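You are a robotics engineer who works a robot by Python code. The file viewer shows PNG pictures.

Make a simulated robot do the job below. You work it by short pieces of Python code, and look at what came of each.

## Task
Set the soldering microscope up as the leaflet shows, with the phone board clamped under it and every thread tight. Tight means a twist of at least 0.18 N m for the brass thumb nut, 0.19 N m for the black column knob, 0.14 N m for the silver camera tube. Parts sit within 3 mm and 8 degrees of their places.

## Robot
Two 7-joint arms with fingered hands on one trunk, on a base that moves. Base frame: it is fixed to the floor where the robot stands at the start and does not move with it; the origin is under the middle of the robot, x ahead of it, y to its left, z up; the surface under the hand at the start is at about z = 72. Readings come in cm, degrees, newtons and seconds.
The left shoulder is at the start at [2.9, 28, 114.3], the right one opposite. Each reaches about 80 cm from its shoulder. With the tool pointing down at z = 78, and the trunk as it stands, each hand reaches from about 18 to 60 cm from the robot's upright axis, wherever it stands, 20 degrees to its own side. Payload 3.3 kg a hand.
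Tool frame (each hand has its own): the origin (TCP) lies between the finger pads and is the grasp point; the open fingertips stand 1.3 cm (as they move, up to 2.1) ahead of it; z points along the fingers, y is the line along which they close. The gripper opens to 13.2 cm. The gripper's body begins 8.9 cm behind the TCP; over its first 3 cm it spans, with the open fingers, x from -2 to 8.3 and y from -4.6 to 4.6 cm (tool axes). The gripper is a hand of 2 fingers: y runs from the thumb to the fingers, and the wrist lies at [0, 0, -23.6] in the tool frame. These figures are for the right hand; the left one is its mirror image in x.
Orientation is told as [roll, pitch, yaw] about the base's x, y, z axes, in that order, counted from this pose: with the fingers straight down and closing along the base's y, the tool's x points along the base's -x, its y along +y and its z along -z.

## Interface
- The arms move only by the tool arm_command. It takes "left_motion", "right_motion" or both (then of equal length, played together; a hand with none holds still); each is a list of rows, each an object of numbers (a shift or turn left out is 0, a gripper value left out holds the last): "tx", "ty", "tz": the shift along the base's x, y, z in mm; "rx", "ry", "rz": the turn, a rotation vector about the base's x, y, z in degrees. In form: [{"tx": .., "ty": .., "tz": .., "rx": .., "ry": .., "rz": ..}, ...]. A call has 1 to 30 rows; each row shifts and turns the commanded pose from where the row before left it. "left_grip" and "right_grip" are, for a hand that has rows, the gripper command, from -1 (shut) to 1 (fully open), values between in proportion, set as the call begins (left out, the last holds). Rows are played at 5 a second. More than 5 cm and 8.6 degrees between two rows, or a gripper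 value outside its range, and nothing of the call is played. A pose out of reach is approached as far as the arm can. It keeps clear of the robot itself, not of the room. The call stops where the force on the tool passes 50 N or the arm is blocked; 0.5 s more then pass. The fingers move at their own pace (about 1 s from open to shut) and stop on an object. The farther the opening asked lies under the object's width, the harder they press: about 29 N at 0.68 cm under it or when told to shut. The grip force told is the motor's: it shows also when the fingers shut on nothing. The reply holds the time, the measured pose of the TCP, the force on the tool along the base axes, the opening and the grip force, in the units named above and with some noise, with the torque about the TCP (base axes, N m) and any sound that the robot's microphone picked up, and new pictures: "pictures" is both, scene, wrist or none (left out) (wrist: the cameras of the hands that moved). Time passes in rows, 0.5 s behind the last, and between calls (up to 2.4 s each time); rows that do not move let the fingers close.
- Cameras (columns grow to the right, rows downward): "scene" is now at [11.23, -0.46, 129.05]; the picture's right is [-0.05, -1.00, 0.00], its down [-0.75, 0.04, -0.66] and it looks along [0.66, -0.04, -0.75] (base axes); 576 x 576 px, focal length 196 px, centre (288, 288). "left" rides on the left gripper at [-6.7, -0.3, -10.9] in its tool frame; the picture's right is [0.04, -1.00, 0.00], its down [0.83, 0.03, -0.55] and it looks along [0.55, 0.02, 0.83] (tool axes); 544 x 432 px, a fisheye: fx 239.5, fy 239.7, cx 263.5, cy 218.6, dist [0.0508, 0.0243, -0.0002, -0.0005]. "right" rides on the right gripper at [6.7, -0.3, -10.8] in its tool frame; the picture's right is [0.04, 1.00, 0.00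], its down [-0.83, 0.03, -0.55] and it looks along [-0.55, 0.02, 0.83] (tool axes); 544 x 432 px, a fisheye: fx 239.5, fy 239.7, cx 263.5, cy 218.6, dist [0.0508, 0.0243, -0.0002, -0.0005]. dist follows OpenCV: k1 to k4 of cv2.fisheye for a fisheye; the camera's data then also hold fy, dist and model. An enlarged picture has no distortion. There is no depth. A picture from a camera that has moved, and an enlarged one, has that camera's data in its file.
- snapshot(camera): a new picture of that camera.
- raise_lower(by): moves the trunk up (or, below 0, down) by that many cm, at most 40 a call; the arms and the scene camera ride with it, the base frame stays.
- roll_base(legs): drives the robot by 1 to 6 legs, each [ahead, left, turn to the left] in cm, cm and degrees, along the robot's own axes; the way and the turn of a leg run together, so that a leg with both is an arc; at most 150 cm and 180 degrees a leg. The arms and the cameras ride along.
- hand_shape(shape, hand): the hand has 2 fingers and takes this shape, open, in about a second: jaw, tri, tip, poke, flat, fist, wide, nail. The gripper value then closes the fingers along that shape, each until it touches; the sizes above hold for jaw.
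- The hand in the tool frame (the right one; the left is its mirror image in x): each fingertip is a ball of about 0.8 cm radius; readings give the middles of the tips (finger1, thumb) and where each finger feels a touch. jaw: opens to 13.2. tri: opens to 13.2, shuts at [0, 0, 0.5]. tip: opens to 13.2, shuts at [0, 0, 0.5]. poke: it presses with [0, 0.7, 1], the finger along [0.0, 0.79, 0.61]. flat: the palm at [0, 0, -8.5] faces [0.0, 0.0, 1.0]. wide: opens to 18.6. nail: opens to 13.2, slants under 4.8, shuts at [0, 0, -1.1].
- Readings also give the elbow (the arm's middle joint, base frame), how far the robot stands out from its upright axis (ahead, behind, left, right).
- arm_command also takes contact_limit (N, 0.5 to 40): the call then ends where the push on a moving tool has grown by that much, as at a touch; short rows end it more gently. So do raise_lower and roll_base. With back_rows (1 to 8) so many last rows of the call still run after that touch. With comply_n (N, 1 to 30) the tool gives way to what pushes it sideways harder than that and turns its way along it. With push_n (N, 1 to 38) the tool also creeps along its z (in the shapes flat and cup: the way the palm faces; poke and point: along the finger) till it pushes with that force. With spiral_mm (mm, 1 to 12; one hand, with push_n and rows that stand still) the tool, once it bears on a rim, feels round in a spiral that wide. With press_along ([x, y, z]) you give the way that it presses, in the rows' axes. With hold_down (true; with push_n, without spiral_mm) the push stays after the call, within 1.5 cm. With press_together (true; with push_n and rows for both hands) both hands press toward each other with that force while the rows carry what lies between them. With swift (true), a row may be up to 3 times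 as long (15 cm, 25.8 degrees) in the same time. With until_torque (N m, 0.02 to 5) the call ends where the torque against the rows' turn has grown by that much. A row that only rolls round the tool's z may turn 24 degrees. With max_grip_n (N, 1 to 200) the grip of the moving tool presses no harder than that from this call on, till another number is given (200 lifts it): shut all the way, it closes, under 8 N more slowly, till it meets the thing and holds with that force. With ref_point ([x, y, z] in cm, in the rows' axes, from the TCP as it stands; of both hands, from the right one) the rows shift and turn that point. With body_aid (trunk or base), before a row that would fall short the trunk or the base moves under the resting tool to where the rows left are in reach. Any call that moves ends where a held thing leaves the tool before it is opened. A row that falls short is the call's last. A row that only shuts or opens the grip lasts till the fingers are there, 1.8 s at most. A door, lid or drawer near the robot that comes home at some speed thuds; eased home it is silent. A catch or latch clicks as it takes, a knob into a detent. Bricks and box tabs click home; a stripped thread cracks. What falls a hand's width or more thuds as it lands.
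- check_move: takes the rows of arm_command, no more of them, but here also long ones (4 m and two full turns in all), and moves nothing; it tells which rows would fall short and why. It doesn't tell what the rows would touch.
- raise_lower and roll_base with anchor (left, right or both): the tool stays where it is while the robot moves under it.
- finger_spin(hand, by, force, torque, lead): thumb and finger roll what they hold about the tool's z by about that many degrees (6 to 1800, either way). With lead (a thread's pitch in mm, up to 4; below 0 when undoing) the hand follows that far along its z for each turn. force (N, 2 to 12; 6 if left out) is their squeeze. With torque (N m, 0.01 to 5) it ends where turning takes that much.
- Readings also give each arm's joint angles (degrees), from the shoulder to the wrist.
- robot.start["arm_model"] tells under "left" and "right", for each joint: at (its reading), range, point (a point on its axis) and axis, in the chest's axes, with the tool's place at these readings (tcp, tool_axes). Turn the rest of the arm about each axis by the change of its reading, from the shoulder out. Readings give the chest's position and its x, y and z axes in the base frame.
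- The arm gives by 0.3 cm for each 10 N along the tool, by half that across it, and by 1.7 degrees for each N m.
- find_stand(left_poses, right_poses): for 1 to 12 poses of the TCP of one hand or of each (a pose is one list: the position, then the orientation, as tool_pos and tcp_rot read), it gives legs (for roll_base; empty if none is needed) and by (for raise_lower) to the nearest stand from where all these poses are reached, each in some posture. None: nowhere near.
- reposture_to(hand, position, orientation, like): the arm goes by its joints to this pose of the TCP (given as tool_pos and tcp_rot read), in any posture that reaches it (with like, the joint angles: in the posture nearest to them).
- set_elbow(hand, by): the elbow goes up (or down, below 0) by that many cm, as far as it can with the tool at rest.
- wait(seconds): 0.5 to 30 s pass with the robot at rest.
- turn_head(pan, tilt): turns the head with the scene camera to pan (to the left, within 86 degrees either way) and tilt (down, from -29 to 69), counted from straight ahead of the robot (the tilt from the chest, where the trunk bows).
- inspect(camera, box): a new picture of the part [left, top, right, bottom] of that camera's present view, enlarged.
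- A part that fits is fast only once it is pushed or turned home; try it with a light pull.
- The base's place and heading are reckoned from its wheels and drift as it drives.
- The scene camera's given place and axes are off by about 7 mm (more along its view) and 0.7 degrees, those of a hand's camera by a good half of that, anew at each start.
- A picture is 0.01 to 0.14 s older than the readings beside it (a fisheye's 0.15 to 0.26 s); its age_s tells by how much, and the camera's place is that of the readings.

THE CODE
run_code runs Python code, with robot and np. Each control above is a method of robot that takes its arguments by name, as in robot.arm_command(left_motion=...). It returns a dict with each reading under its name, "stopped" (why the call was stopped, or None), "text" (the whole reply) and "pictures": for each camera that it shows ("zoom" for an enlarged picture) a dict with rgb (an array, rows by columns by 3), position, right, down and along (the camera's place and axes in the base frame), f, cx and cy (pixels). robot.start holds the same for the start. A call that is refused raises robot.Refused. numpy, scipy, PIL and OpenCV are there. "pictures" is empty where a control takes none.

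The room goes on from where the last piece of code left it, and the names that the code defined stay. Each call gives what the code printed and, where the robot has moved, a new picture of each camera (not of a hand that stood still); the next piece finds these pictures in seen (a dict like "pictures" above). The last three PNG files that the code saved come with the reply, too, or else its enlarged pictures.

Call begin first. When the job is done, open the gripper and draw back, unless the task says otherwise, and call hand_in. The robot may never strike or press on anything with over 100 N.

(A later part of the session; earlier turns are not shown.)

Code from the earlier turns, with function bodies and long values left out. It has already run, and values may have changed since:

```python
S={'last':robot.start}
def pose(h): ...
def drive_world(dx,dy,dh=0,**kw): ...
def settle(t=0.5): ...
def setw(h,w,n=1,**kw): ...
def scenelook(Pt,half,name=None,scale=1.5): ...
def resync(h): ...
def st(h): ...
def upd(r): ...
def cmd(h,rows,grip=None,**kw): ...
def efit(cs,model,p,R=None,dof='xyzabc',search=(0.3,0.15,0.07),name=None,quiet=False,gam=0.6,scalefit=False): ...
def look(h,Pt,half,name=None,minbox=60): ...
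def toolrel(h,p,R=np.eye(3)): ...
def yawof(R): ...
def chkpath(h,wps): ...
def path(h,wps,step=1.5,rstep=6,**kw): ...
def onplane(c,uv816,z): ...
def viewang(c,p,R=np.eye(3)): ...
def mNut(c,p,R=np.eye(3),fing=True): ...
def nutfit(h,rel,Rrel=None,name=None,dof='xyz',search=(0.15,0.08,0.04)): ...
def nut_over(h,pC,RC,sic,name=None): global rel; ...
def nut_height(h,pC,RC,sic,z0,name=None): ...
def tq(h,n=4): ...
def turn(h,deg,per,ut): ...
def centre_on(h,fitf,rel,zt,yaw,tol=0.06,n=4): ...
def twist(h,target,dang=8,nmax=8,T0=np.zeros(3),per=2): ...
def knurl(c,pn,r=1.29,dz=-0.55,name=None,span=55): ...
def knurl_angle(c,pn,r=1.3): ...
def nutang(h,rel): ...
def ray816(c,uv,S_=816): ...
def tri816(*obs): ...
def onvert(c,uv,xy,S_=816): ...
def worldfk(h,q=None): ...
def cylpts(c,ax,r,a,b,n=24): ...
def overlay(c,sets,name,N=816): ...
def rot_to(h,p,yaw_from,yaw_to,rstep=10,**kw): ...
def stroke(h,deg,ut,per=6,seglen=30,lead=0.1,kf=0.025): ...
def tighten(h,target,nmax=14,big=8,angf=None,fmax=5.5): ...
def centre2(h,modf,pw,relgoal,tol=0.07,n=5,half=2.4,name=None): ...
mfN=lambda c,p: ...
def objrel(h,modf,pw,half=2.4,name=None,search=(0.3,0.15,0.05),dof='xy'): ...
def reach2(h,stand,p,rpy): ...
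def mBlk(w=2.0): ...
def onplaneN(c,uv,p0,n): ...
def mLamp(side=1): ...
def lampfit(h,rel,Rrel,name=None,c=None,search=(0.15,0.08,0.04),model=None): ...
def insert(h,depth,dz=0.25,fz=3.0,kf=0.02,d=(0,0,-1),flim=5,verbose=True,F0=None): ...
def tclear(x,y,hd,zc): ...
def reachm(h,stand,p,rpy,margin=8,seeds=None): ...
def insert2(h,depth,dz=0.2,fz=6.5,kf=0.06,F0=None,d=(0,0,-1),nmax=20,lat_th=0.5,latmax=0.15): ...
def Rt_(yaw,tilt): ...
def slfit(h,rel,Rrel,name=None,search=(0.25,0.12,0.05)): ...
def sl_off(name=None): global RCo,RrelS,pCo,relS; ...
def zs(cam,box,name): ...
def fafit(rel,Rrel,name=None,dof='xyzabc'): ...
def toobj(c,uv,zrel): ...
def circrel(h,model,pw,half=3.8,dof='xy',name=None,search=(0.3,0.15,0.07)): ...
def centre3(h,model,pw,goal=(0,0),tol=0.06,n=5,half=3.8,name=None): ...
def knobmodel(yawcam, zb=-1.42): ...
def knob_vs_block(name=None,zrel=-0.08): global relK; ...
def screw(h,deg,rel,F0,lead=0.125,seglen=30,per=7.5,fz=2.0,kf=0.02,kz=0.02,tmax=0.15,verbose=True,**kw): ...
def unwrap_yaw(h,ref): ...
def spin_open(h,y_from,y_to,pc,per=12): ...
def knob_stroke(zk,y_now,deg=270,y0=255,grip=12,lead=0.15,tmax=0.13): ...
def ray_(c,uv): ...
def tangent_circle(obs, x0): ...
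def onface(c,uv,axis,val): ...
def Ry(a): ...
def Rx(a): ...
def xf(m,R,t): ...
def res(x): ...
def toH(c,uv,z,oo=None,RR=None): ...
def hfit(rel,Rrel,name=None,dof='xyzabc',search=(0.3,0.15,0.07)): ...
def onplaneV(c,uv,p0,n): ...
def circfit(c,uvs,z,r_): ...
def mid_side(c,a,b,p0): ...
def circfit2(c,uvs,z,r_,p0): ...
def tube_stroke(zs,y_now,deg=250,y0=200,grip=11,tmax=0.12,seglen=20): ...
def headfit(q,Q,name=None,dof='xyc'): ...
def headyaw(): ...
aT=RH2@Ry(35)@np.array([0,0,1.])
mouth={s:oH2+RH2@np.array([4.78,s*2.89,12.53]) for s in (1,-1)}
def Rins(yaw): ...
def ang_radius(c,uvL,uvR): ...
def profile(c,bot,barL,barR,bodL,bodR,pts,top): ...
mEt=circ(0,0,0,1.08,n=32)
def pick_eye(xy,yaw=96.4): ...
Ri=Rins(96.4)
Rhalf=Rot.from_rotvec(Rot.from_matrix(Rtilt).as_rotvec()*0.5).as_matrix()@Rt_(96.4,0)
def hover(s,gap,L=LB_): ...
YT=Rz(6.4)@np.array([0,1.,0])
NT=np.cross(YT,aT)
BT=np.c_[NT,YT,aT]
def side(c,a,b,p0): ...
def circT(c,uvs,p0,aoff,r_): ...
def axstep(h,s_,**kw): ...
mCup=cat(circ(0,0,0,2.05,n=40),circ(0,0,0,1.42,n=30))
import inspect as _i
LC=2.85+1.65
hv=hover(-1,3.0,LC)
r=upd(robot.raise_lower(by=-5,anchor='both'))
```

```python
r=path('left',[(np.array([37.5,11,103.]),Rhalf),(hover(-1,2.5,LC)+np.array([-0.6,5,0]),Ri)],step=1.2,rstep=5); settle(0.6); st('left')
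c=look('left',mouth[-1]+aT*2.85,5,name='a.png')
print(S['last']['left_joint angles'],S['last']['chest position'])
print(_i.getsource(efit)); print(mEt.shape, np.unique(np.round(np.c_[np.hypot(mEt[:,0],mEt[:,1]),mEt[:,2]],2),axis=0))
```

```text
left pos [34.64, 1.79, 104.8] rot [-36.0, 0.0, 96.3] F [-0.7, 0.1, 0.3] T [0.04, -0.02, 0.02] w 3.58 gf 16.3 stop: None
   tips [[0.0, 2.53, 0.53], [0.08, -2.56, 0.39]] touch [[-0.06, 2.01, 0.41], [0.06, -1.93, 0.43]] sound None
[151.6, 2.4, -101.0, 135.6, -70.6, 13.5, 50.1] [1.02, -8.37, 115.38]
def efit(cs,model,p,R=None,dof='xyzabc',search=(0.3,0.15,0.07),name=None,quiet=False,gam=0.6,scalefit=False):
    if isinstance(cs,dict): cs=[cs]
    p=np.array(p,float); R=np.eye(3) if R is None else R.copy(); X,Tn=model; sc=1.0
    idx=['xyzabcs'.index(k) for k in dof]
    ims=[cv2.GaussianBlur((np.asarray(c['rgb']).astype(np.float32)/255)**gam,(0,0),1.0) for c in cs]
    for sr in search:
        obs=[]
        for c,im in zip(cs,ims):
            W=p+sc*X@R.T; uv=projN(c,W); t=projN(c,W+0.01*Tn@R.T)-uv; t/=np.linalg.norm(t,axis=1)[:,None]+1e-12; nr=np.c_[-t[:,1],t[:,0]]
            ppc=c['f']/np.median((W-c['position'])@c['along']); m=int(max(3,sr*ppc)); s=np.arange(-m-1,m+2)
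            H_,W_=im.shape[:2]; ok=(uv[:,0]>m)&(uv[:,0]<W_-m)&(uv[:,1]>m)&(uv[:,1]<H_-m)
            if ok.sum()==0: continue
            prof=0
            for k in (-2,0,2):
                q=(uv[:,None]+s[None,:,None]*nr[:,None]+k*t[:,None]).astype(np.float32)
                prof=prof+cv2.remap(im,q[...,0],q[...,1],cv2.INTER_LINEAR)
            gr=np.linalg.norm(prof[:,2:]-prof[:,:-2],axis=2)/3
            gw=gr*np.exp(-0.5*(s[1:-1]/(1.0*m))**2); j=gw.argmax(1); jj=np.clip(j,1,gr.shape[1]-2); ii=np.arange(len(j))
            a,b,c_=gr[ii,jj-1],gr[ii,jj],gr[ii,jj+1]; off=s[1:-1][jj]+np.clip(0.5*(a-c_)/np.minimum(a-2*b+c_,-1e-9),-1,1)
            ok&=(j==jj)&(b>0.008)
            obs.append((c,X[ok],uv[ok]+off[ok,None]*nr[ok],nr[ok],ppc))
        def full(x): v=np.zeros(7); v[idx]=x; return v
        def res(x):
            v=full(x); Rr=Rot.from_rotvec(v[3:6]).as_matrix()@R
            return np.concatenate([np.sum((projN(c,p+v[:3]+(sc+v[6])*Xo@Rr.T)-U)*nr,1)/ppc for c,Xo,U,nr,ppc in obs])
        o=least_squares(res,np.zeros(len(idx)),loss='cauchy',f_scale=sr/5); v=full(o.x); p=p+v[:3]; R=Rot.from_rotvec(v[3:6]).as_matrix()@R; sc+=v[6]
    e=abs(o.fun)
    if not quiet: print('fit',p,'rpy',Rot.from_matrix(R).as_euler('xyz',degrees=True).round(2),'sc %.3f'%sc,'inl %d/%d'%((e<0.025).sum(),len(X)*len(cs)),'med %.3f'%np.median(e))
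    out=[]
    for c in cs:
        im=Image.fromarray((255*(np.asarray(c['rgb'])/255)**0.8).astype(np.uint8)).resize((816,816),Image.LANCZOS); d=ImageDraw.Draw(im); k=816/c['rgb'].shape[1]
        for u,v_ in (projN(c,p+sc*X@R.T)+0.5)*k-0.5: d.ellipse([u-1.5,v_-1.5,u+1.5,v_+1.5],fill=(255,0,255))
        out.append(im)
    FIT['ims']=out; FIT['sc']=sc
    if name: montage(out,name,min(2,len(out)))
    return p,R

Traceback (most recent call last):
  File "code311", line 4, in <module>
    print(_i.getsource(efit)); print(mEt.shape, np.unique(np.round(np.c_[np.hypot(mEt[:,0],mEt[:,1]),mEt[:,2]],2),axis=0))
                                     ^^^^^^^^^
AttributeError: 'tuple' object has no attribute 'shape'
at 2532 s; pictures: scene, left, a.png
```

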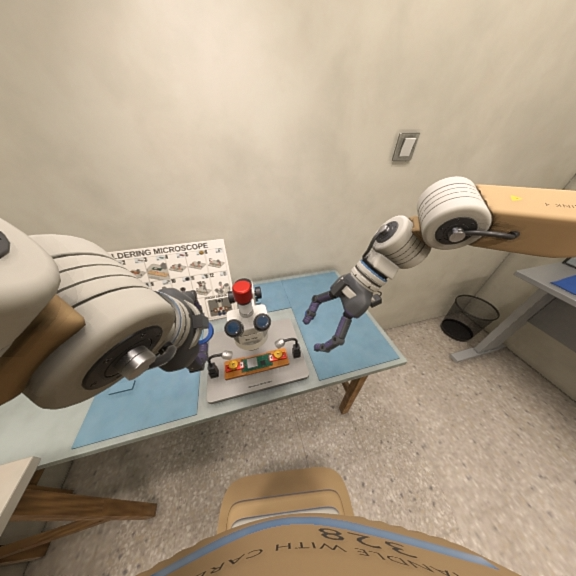

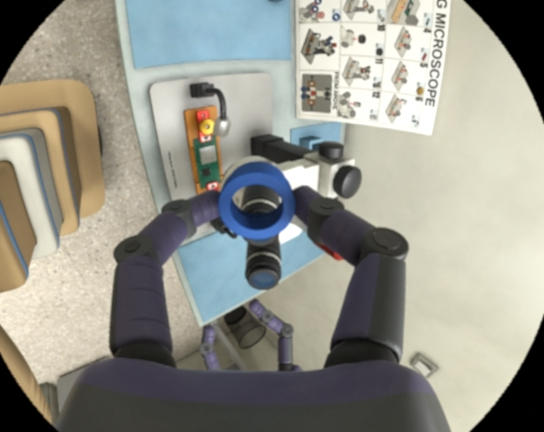

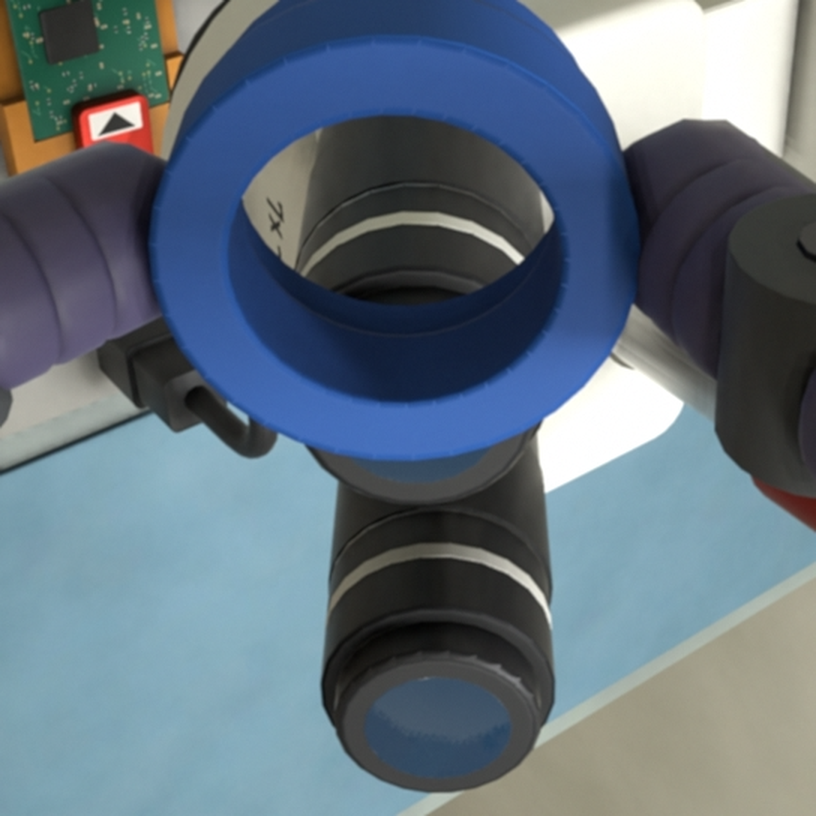

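```python
X_=mEt[0]; print(np.unique(np.round(np.c_[np.hypot(X_[:,0],X_[:,1]),X_[:,2]],2),axis=0))
print('YT',YT,'NT',NT)
# right eyepiece from the present spot
c=look('left',mouth[1]+aT*2.85,3)
qR,_R=efit([c],mEt,mouth[1]+BT@np.array([-0.25,0,2.85]),BT,dof='xyz',search=(0.3,0.15,0.07),name='b.png'); print('R top',BT.T@(qR-mouth[1]))
r=path('left',[(hover(-1,2.5,LC)+np.array([0.33,-3,0]),Ri)],step=0.8,contact_limit=3); settle(0.6); st('left')
c=look('left',mouth[-1]+aT*2.85,3)
qL,_R=efit([c],mEt,mouth[-1]+BT@np.array([-0.25,0,2.85]),BT,dof='xyz',search=(0.3,0.15,0.07),name='a.png'); print('L top',BT.T@(qL-mouth[-1]))
c=look('right',mouth[-1]+aT*4,6,name='c.png')
```

```text
[[1.08 0.  ]]
YT [-0.111  0.994  0.   ] NT [0.804 0.09  0.588]
fit [ 36.41   -5.969 103.278] rpy [  0.  -36.    6.4] sc 1.000 inl 15/32 med 0.017
R top [-0.035  2.644  5.287]
left pos [35.51, -5.9, 104.9] rot [-36.0, 0.0, 96.3] F [0.5, -0.3, -1.5] T [0.02, -0.01, -0.04] w 3.58 gf 16.0 stop: None
   tips [[0.0, 2.53, 0.53], [0.08, -2.56, 0.39]] touch [[-0.12, 2.0, 0.52], [0.09, -2.01, 0.38]] sound None
fit [ 37.416  -2.85  101.186] rpy [  0.  -36.    6.4] sc 1.000 inl 27/32 med 0.008
L top [-0.174 -0.149  2.802]
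at 2537 s; pictures: scene, left, b.png, a.png, c.png
```

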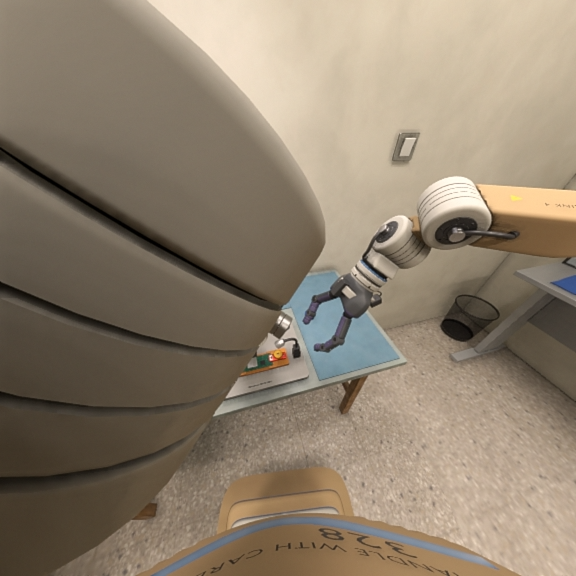

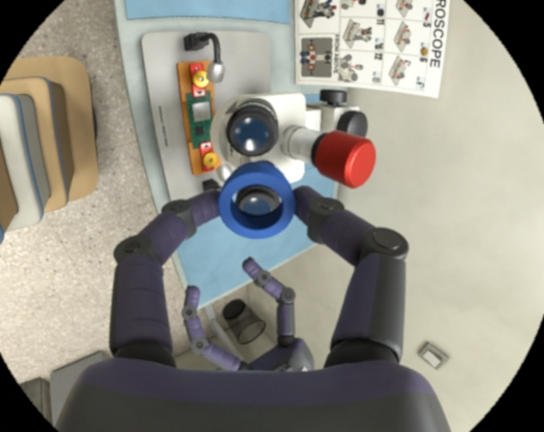

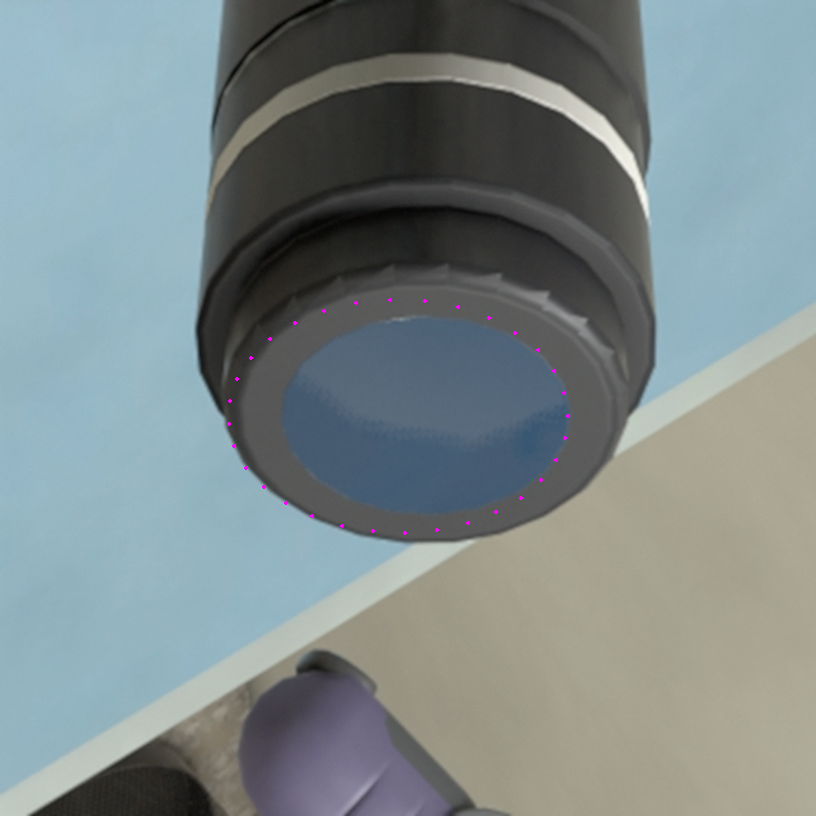

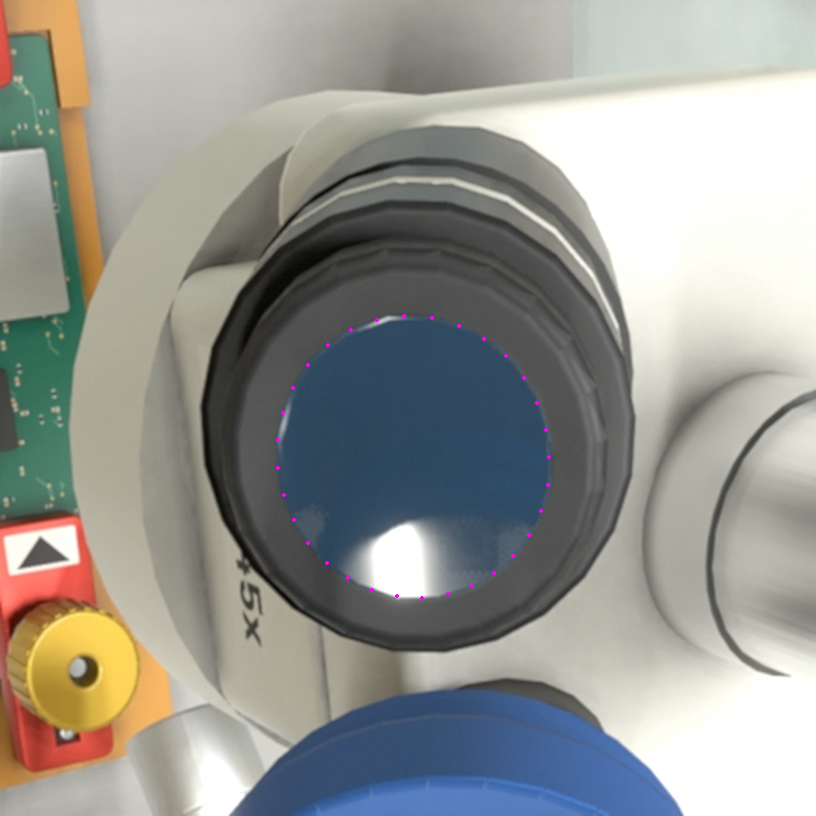

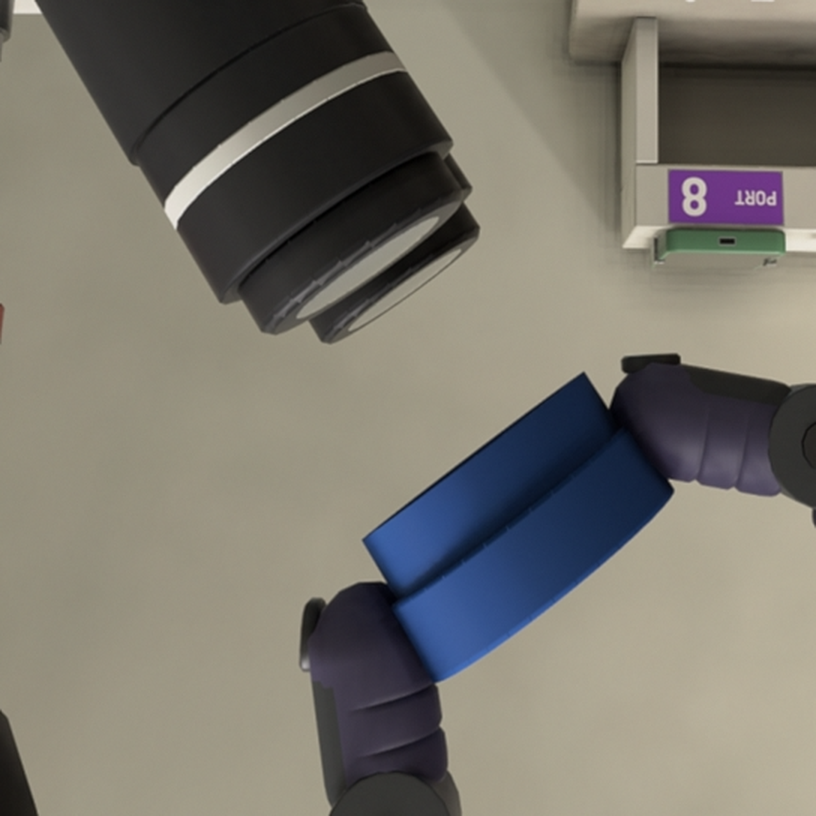

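```python
p,R=pose('left')
c=look('left',p+R@np.array([0,0,-0.3]),3)
qc,Rc=efit([c],mCup,p+R@np.array([0,0,-0.3]),BT,dof='xyz',search=(0.2,0.1,0.05)); relC=toolrel('left',qc)[0]; print('cup rel',relC)
def cuptcp(h,top,gap,rel): # TCP for the cup bottom 'gap' over the eyepiece top
    return top+aT*(gap+1.95)-Ri@rel
tp=cuptcp('left',qL,2.5,relC)
r=path('left',[(tp,Ri)],step=0.6,contact_limit=3); settle(0.5)
tp=cuptcp('left',qL,0.6,relC)
r=path('left',[(tp,Ri)],step=0.4,contact_limit=3); settle(0.6); st('left'); print('err',BT.T@(pose('left')[0]-tp))
cL=look('left',qL+aT*1.0,3.2,name='a.png'); cR=look('right',qL+aT*0.8,3.5,name='b.png')
```

```text
fit [ 35.294  -5.966 105.067] rpy [  0.  -36.    6.4] sc 1.000 inl 63/70 med 0.010
cup rel [ 0.018 -0.013 -0.309]
left pos [36.04, -3.01, 102.98] rot [-36.1, 0.0, 96.4] F [0.4, -0.2, -0.2] T [-0.03, -0.02, -0.01] w 3.58 gf 16.4 stop: None
   tips [[0.0, 2.53, 0.53], [0.08, -2.56, 0.39]] touch [[-0.07, 2.02, 0.52], [0.16, -2.0, 0.37]] sound None
err [-0.054 -0.023  0.025]
at 2541 s; pictures: scene, left, a.png, b.png
```

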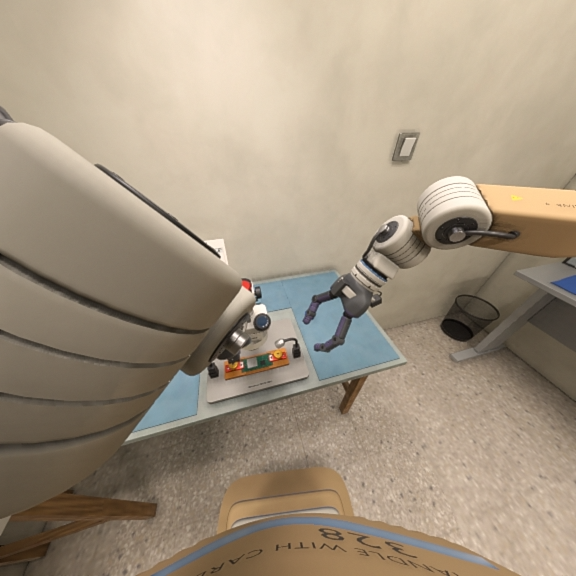

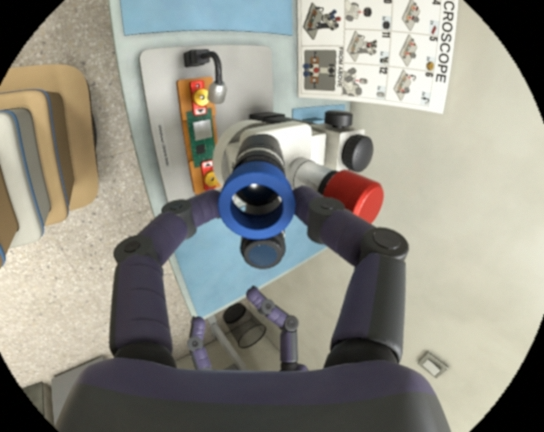

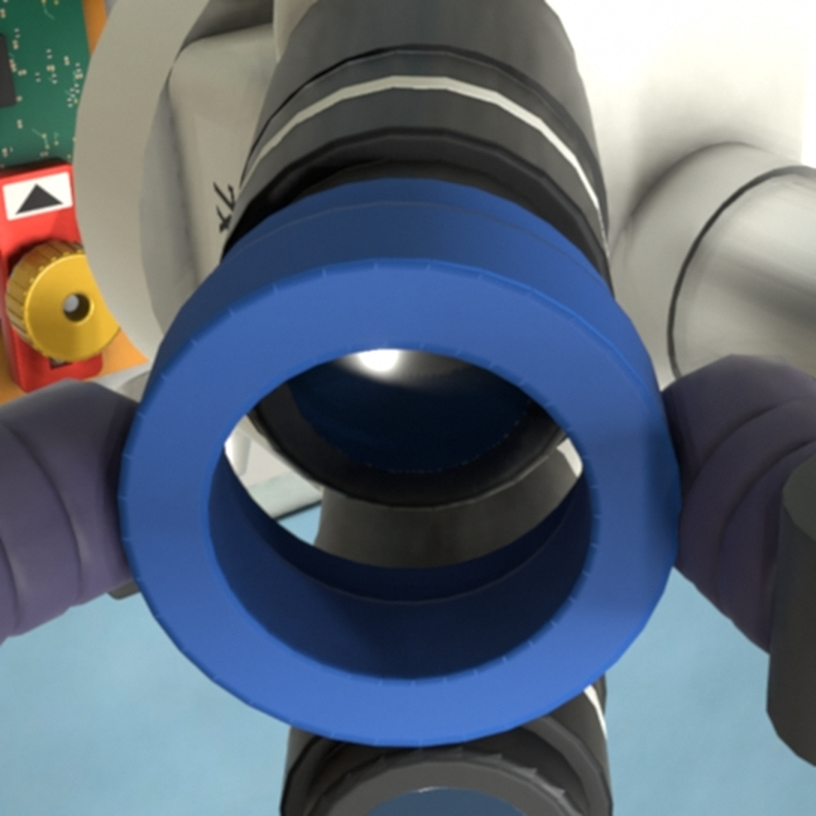

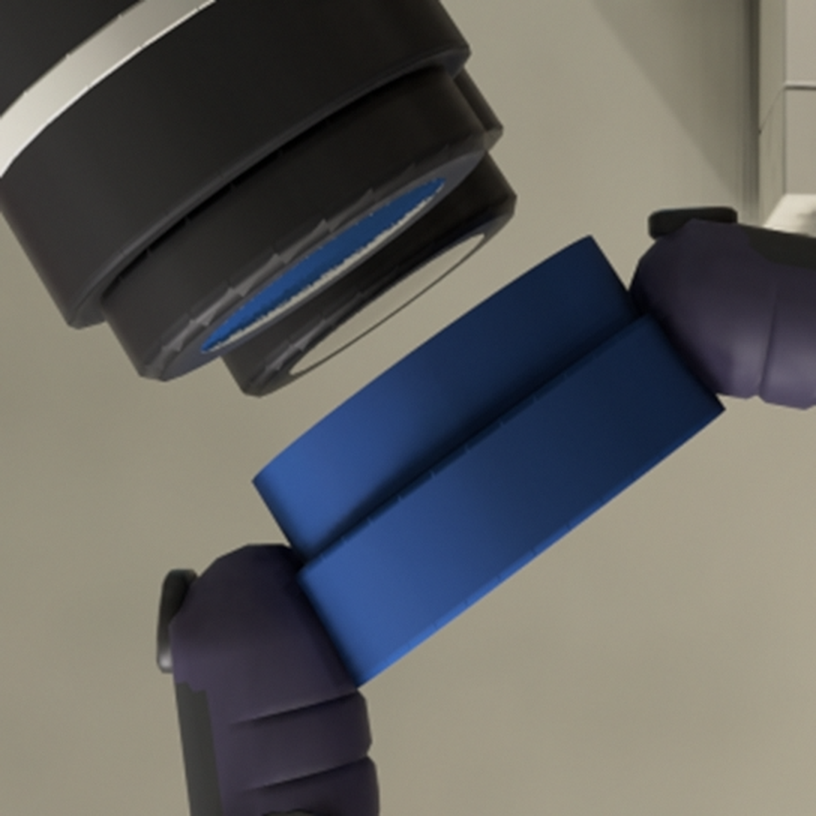

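```python
print('eye',side(cR,(243,392),(517,196),qL),'cup bottom',side(cR,(253,481),(591,236),qL),'cup top',side(cR,(359,687),(725,409),qL))
print('lens from left cam',circT(cL,[(290,385),(330,440),(410,472),(490,452),(528,405)],qL,0,1.08))
print('rim',circT(cL,[(262,430),(320,485),(410,507),(490,490),(560,435)],qL,-0.05,1.5))
p,R=pose('left'); qc,Rc=efit([cL],mCup,p+R@relC,BT,dof='xyz',search=(0.2,0.1,0.05)); print('cup top',BT.T@(qc-qL))
print('cup bottom outer',circT(cL,[(260,218),(330,187),(410,179),(490,190),(550,222)],qL,0.6,1.89))
```

```text
eye (array([-0.042,  0.   , -0.118]), np.float64(3.05)) cup bottom (array([-0.063,  0.   ,  0.584]), np.float64(3.75)) cup top (array([-0.072, -0.   ,  2.569]), np.float64(4.03))
lens from left cam (array([0.037, 0.113]), array([ 0.01, -0.02, -0.  ,  0.02, -0.01]))
rim (array([0.009, 0.139]), array([-0.  ,  0.01, -0.  , -0.01,  0.01]))
fit [ 35.917  -3.007 103.233] rpy [  0.  -36.    6.4] sc 1.000 inl 60/70 med 0.011
cup top [-0.017  0.012  2.542]
cup bottom outer (array([-0.017,  0.083]), array([ 0.02, -0.01, -0.03,  0.01,  0.01]))
at 2541 s; pictures: none, as the robot has not moved
```

```python
d=BT@np.array([0.035,0.04,0]); cmd('left',[{'tx':d[0]*10,'ty':d[1]*10,'tz':d[2]*10},{},{}])
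T0,F0=tq('left',6); print(F0,T0); pS=pose('left')[0].copy(); print(BT.T@(pS-qL))
s,F=insert2('left',1.5,dz=0.2,fz=4,F0=F0,d=tuple(-aT),nmax=12)
st('left'); print(BT.T@(pose('left')[0]-qL))
cL=look('left',qL+aT*0.5,3.2,name='a.png'); cR=look('right',qL+aT*0.5,3.5,name='b.png')
```

```text
[ 0.05  -0.083 -0.233] [ 0.022 -0.022  0.012]
[0.026 0.07  2.31 ]
  s 0.00 ax -0.3 lat [ 0.1 -0.5  0. ] p [ 36.08  -2.93 103.07]
  s 0.31 ax 0.3 lat [0.1 0.5 0.1] p [ 36.31  -2.81 102.86]
  s 0.50 ax -0.1 lat [0.1 0.5 0.1] p [ 36.34  -2.88 102.64]
  s 0.73 ax 0.5 lat [ 0.4 -0.4  0.3] p [ 36.42  -2.78 102.42]
  s 0.84 ax 0.3 lat [-0.1 -0.2 -0.1] p [ 36.58  -2.72 102.41]
  s 1.00 ax 0.6 lat [-0.  -0.8 -0.1] p [ 36.67  -2.8  102.27]
  s 1.28 ax 0.3 lat [-0.2 -0.3 -0.2] p [ 36.81  -2.61 102.04]
  s 1.34 ax 1.4 lat [0.7 0.4 0.5] p [ 36.77  -2.94 101.91]
SOUND heard snap
  s 1.50 ax 8.1 lat [-0.3  0.7 -0.1] p [ 37.03  -2.86 101.91]
left pos [37.03, -2.86, 101.91] rot [-36.0, 0.0, 96.3] F [-4.5, -0.3, 6.5] T [0.02, 0.03, -0.02] w 3.53 gf 16.0 stop: None
   tips [[0.0, 2.53, 0.53], [0.08, -2.56, 0.39]] touch [[-0.1, 1.93, 0.5], [0.12, -2.01, 0.41]] sound None
[0.114 0.034 0.812]
at 2560 s; pictures: scene, left, a.png, b.png
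```

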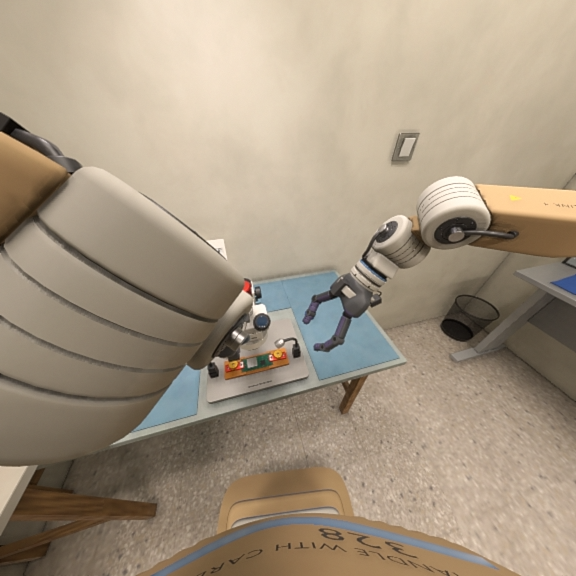

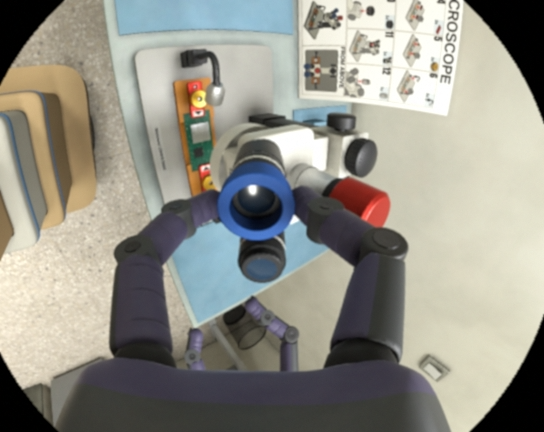

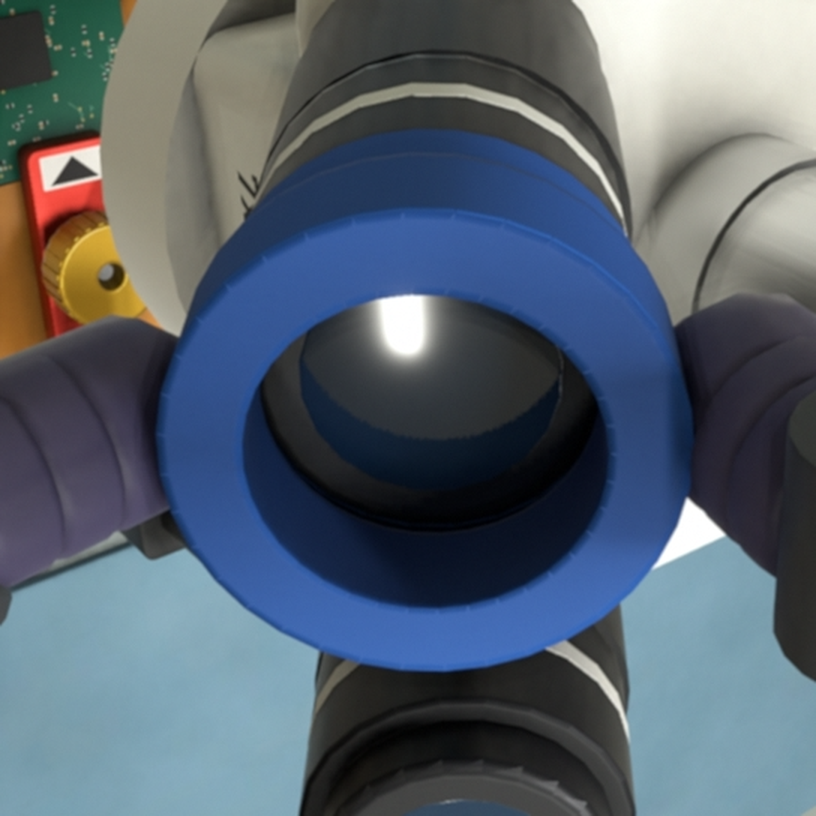

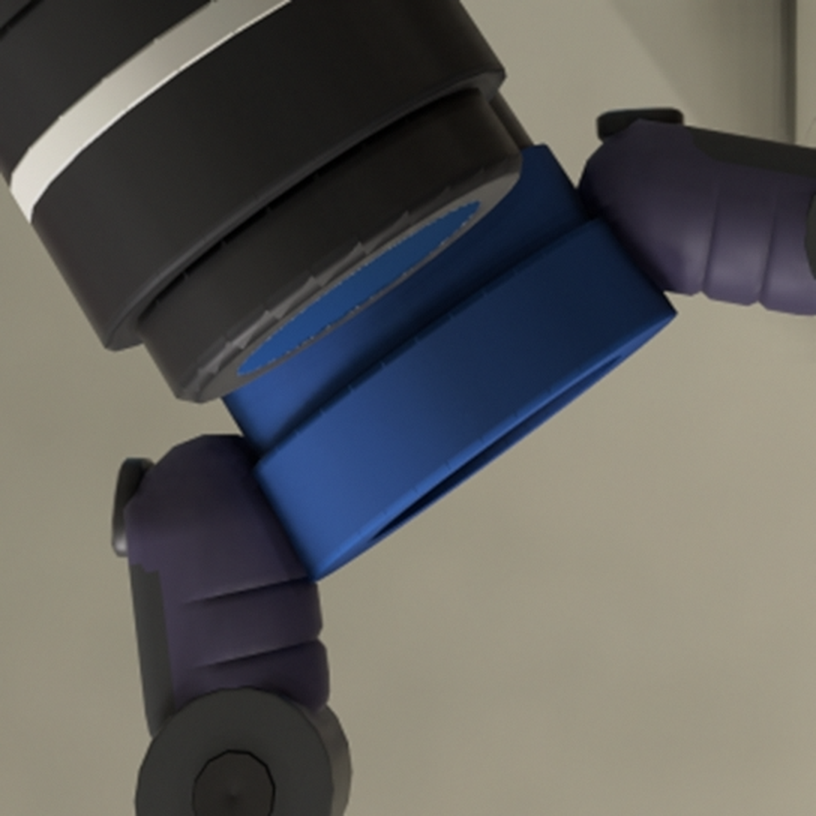

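```python
m0=mouth[-1]
print(axstep('left',-0.2))
setw('left',5.4,n=4); st('left')
p,R=pose('left')
r=path('left',[(p+aT*3.3,Ri)],step=0.5,contact_limit=4); settle(0.5); st('left')
cL=look('left',qL+aT*0.5,3.5,name='a.png'); cR=look('right',qL+aT*0.0,4.5,name='b.png')
```

```text
(array([-0.1,  0.3,  3.4]), array([-0.11, -0.  ,  3.73]))
left pos [36.94, -2.78, 101.91] rot [-36.0, 0.0, 96.3] F [-0.6, -0.8, -0.1] T [-0.04, -0.01, -0.02] w 5.44 gf 0.1 stop: None
   tips [[-0.04, 3.52, 0.51], [0.04, -3.58, 0.58]] touch None sound None
left pos [35.14, -2.91, 104.67] rot [-36.0, 0.0, 96.3] F [-0.2, 0.2, -0.9] T [-0.03, -0.02, 0.01] w 5.44 gf 0.1 stop: None
   tips [[-0.04, 3.52, 0.51], [0.04, -3.58, 0.58]] touch None sound None
at 2566 s; pictures: scene, left, a.png, b.png
```

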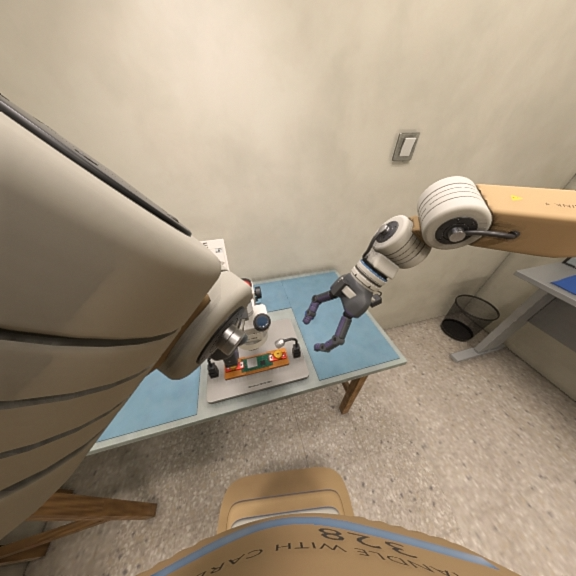

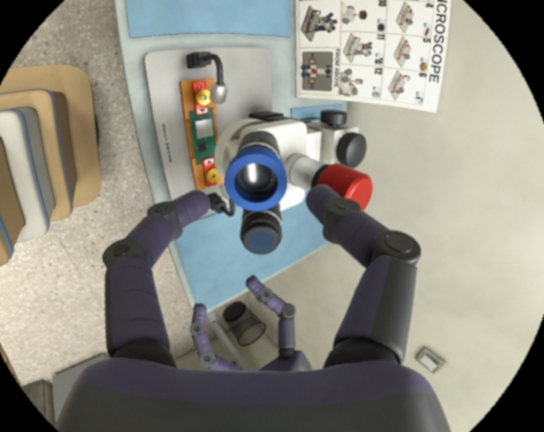

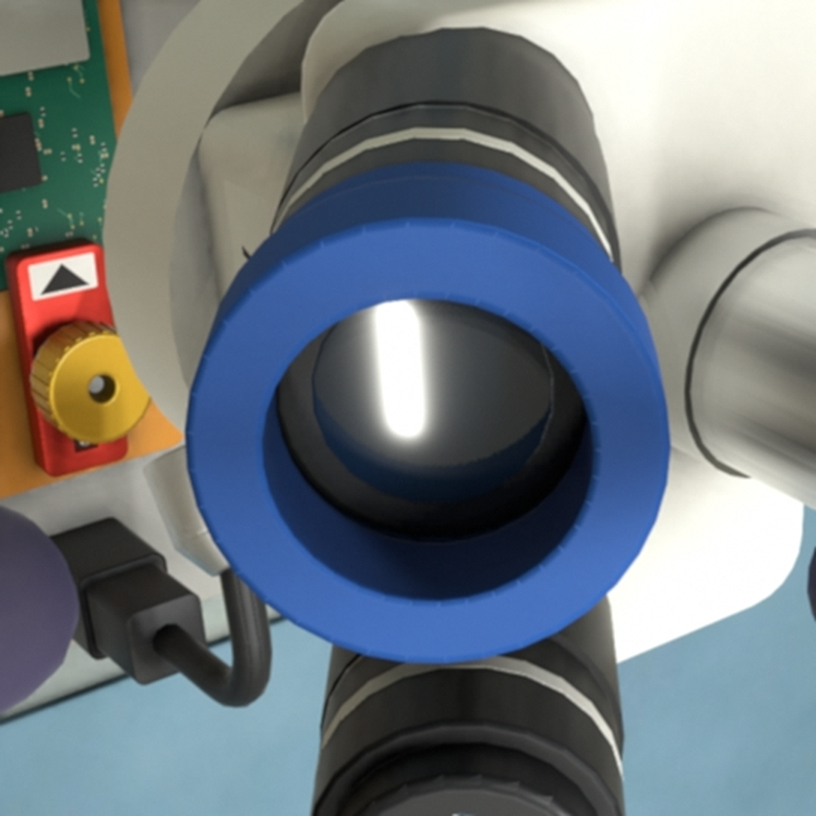

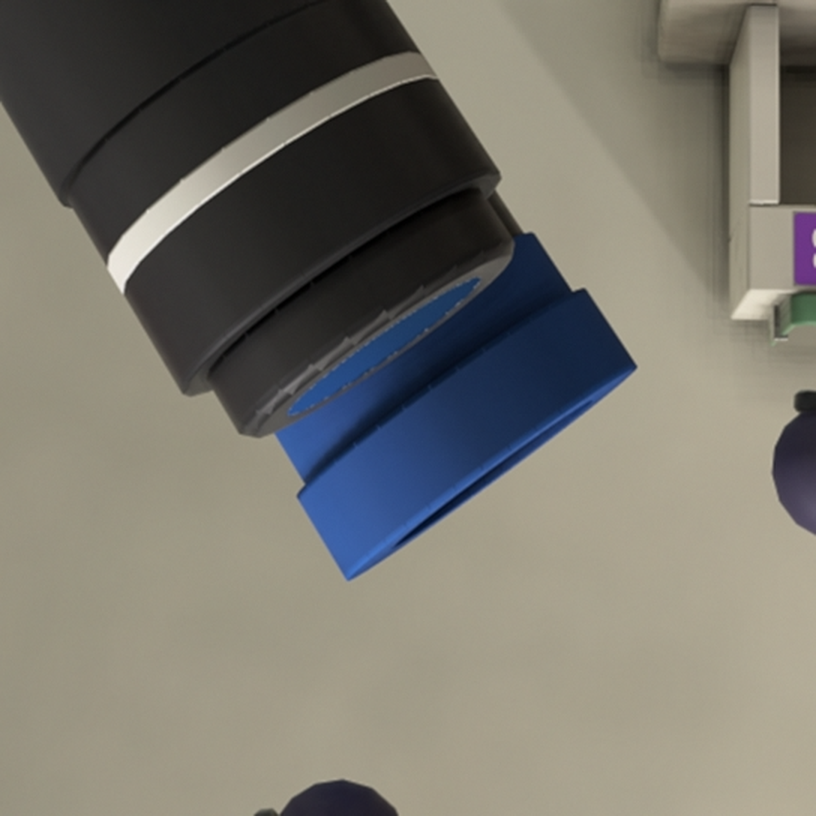

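```python
p,R=pose('left')
r=path('left',[(p+np.array([-0.7,6,0]),Ri),(np.array([36.5,12,103.]),Rhalf),(np.array([35,19,99.]),Rt_(96.4,0))],step=1.2,rstep=5); st('left')
r=path('right',[(np.array([39,-27,96.]),Rt_(96,-15)),(np.array([42,-32,92.]),Rt_(96.4,0))],step=1.5); st('right')
jr=list(S['last']['right_joint angles'])
for stand in [(10,-8,-3.5,115.5),(12,-8,-3.5,115.5),(14,-8,-3.5,115.5),(12,-4,-3.5,115.5),(14,-8,-3.5,120),(10,-8,-3.5,110)]:
    print(stand,reachm('right',stand,(62,-26.3,74),Rt_(96.4,0),seeds=[jr]),reachm('right',stand,(62,-26.3,82),Rt_(96.4,0),seeds=[jr]),reachm('right',stand,(62,-26.3,74),Rt_(80,0),seeds=[jr]),round(tclear(*stand),1))
c=scenelook(np.array([62,-26.3,73.5]),10,'a.png')
```

```text
left pos [35.08, 19.17, 98.96] rot [-0.1, 0.2, 96.5] F [-0.1, -0.5, -0.8] T [0.01, 0.0, -0.01] w 5.44 gf 0.1 stop: None
   tips [[-0.04, 3.52, 0.51], [0.04, -3.58, 0.58]] touch None sound None
right pos [42.06, -32.24, 91.95] rot [0.1, 0.1, 96.4] F [0.0, -0.5, 0.0] T [0.02, 0.01, 0.01] w 5.44 gf 0.1 stop: None
   tips [[0.04, 3.53, 0.49], [-0.03, -3.6, 0.53]] touch None sound None
(10, -8, -3.5, 115.5) ([80, -13, -139, 17, -58, 39, -52], 1.4) ([92, -12, -139, 27, -64, 44, -51], 0.5) ([80, -13, -139, 18, -58, 39, -35], 1.4) 12.5
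(12, -8, -3.5, 115.5) ([82, -12, -139, 23, -58, 38, -50], 0.2) ([97, -6, -133, 42, -62, 36, -45], 0.0) ([82, -12, -139, 23, -58, 38, -33], 0.2) 10.5
(14, -8, -3.5, 115.5) ([87, -5, -132, 44, -56, 27, -42], 0.0) ([99, 0, -127, 56, -63, 28, -40], 0.0) ([86, -5, -130, 42, -59, 25, -28], 0.0) 8.5
(12, -4, -3.5, 115.5) ([85, -5, -138, 34, -55, 35, -48], 0.0) ([98, 0, -132, 47, -62, 33, -48], 0.0) ([84, -5, -137, 31, -57, 34, -34], 0.0) 10.1
(14, -8, -3.5, 120) ([79, -10, -139, 30, -52, 32, -44], 0.0) ([93, -2, -129, 50, -59, 26, -41], 0.0) ([78, -10, -137, 28, -54, 31, -30], 0.0) 8.5
(10, -8, -3.5, 110) ([89, -12, -139, 25, -61, 42, -51], 0.7) ([100, -12, -139, 30, -68, 48, -52], 0.4) ([89, -12, -139, 25, -61, 42, -34], 0.7) 12.5
at 2573 s; pictures: scene, right, left, a.png
```

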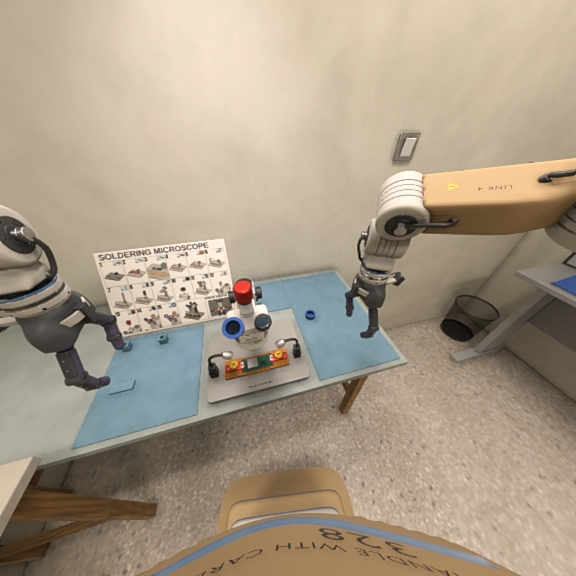

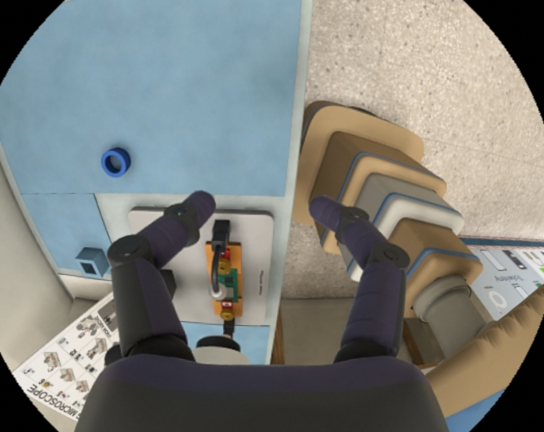

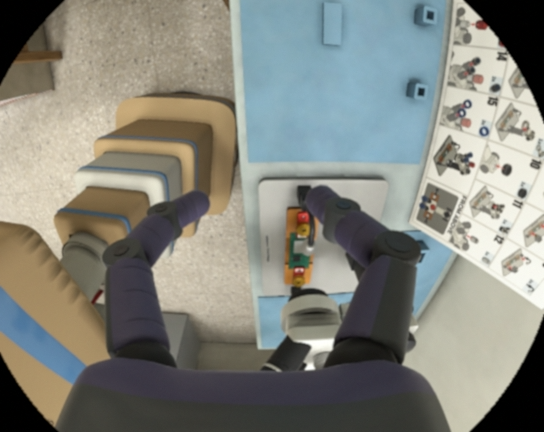

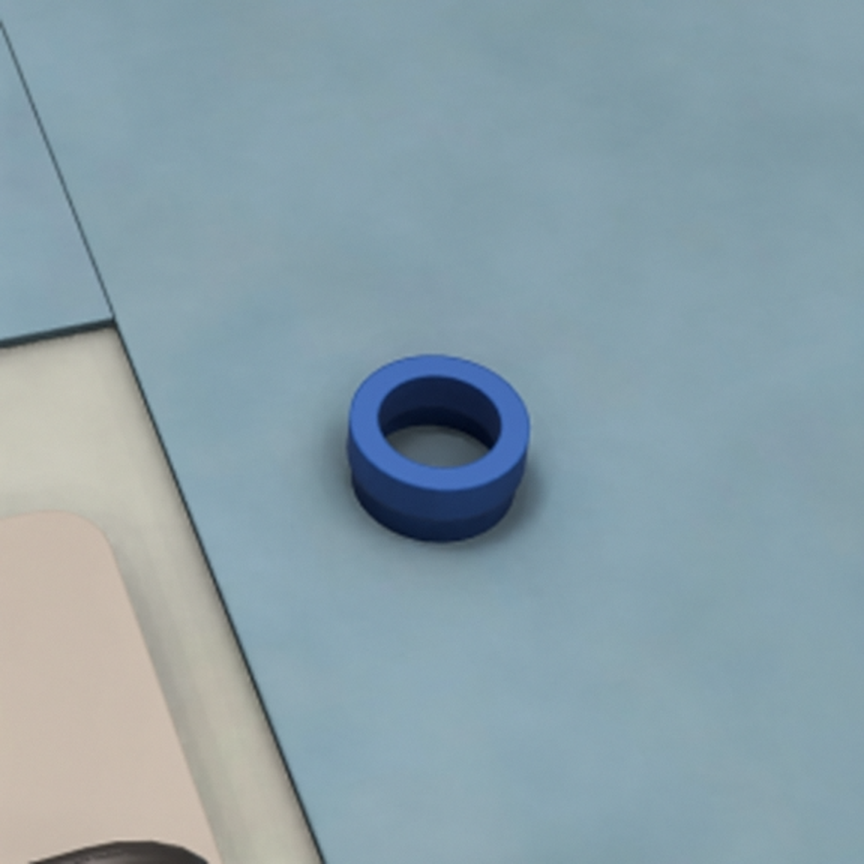

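```python
r=drive_world(13.5,2.5); resync('left'); resync('right'); st('left'); st('right')
setw('right',6.0,n=2)
r=path('right',[(np.array([60,-27.5,86.]),Rt_(96.4,0)),(np.array([62,-26.3,80.5]),Rt_(96.4,0))],step=1.2); settle(0.6); st('right')
q,rel=circrel('right',mCup,np.array([62,-26.3,74.33]),half=4.0,dof='xy',name='a.png',search=(0.6,0.3,0.1,0.05)); print(q,rel)
```

```text
base [13.69, -5.72, -3.8] None [15.07, -5.91, 115.41]
left pos [49.22, 21.68, 98.97] rot [-0.1, 0.1, 96.4] F [0.2, 0.3, -0.5] T [-0.04, 0.01, -0.01] w 5.44 gf 0.1 stop: None
   tips [[-0.04, 3.52, 0.51], [0.04, -3.58, 0.58]] touch None sound None
right pos [55.99, -29.94, 91.96] rot [0.1, 0.1, 96.3] F [0.0, 0.4, 0.0] T [0.0, 0.02, -0.02] w 5.44 gf 0.1 stop: None
   tips [[0.04, 3.53, 0.49], [-0.03, -3.6, 0.53]] touch None sound None
right pos [61.94, -26.38, 80.47] rot [0.0, 0.2, 96.3] F [-0.6, -0.4, -0.2] T [0.0, 0.0, 0.01] w 5.99 gf 0.0 stop: None
   tips [[0.02, 3.75, 0.48], [0.04, -3.85, 0.51]] touch None sound None
[ 62.257 -26.233  74.33 ] [-0.104 -0.269  6.172]
at 2579 s; pictures: scene, right, left, a.png
```

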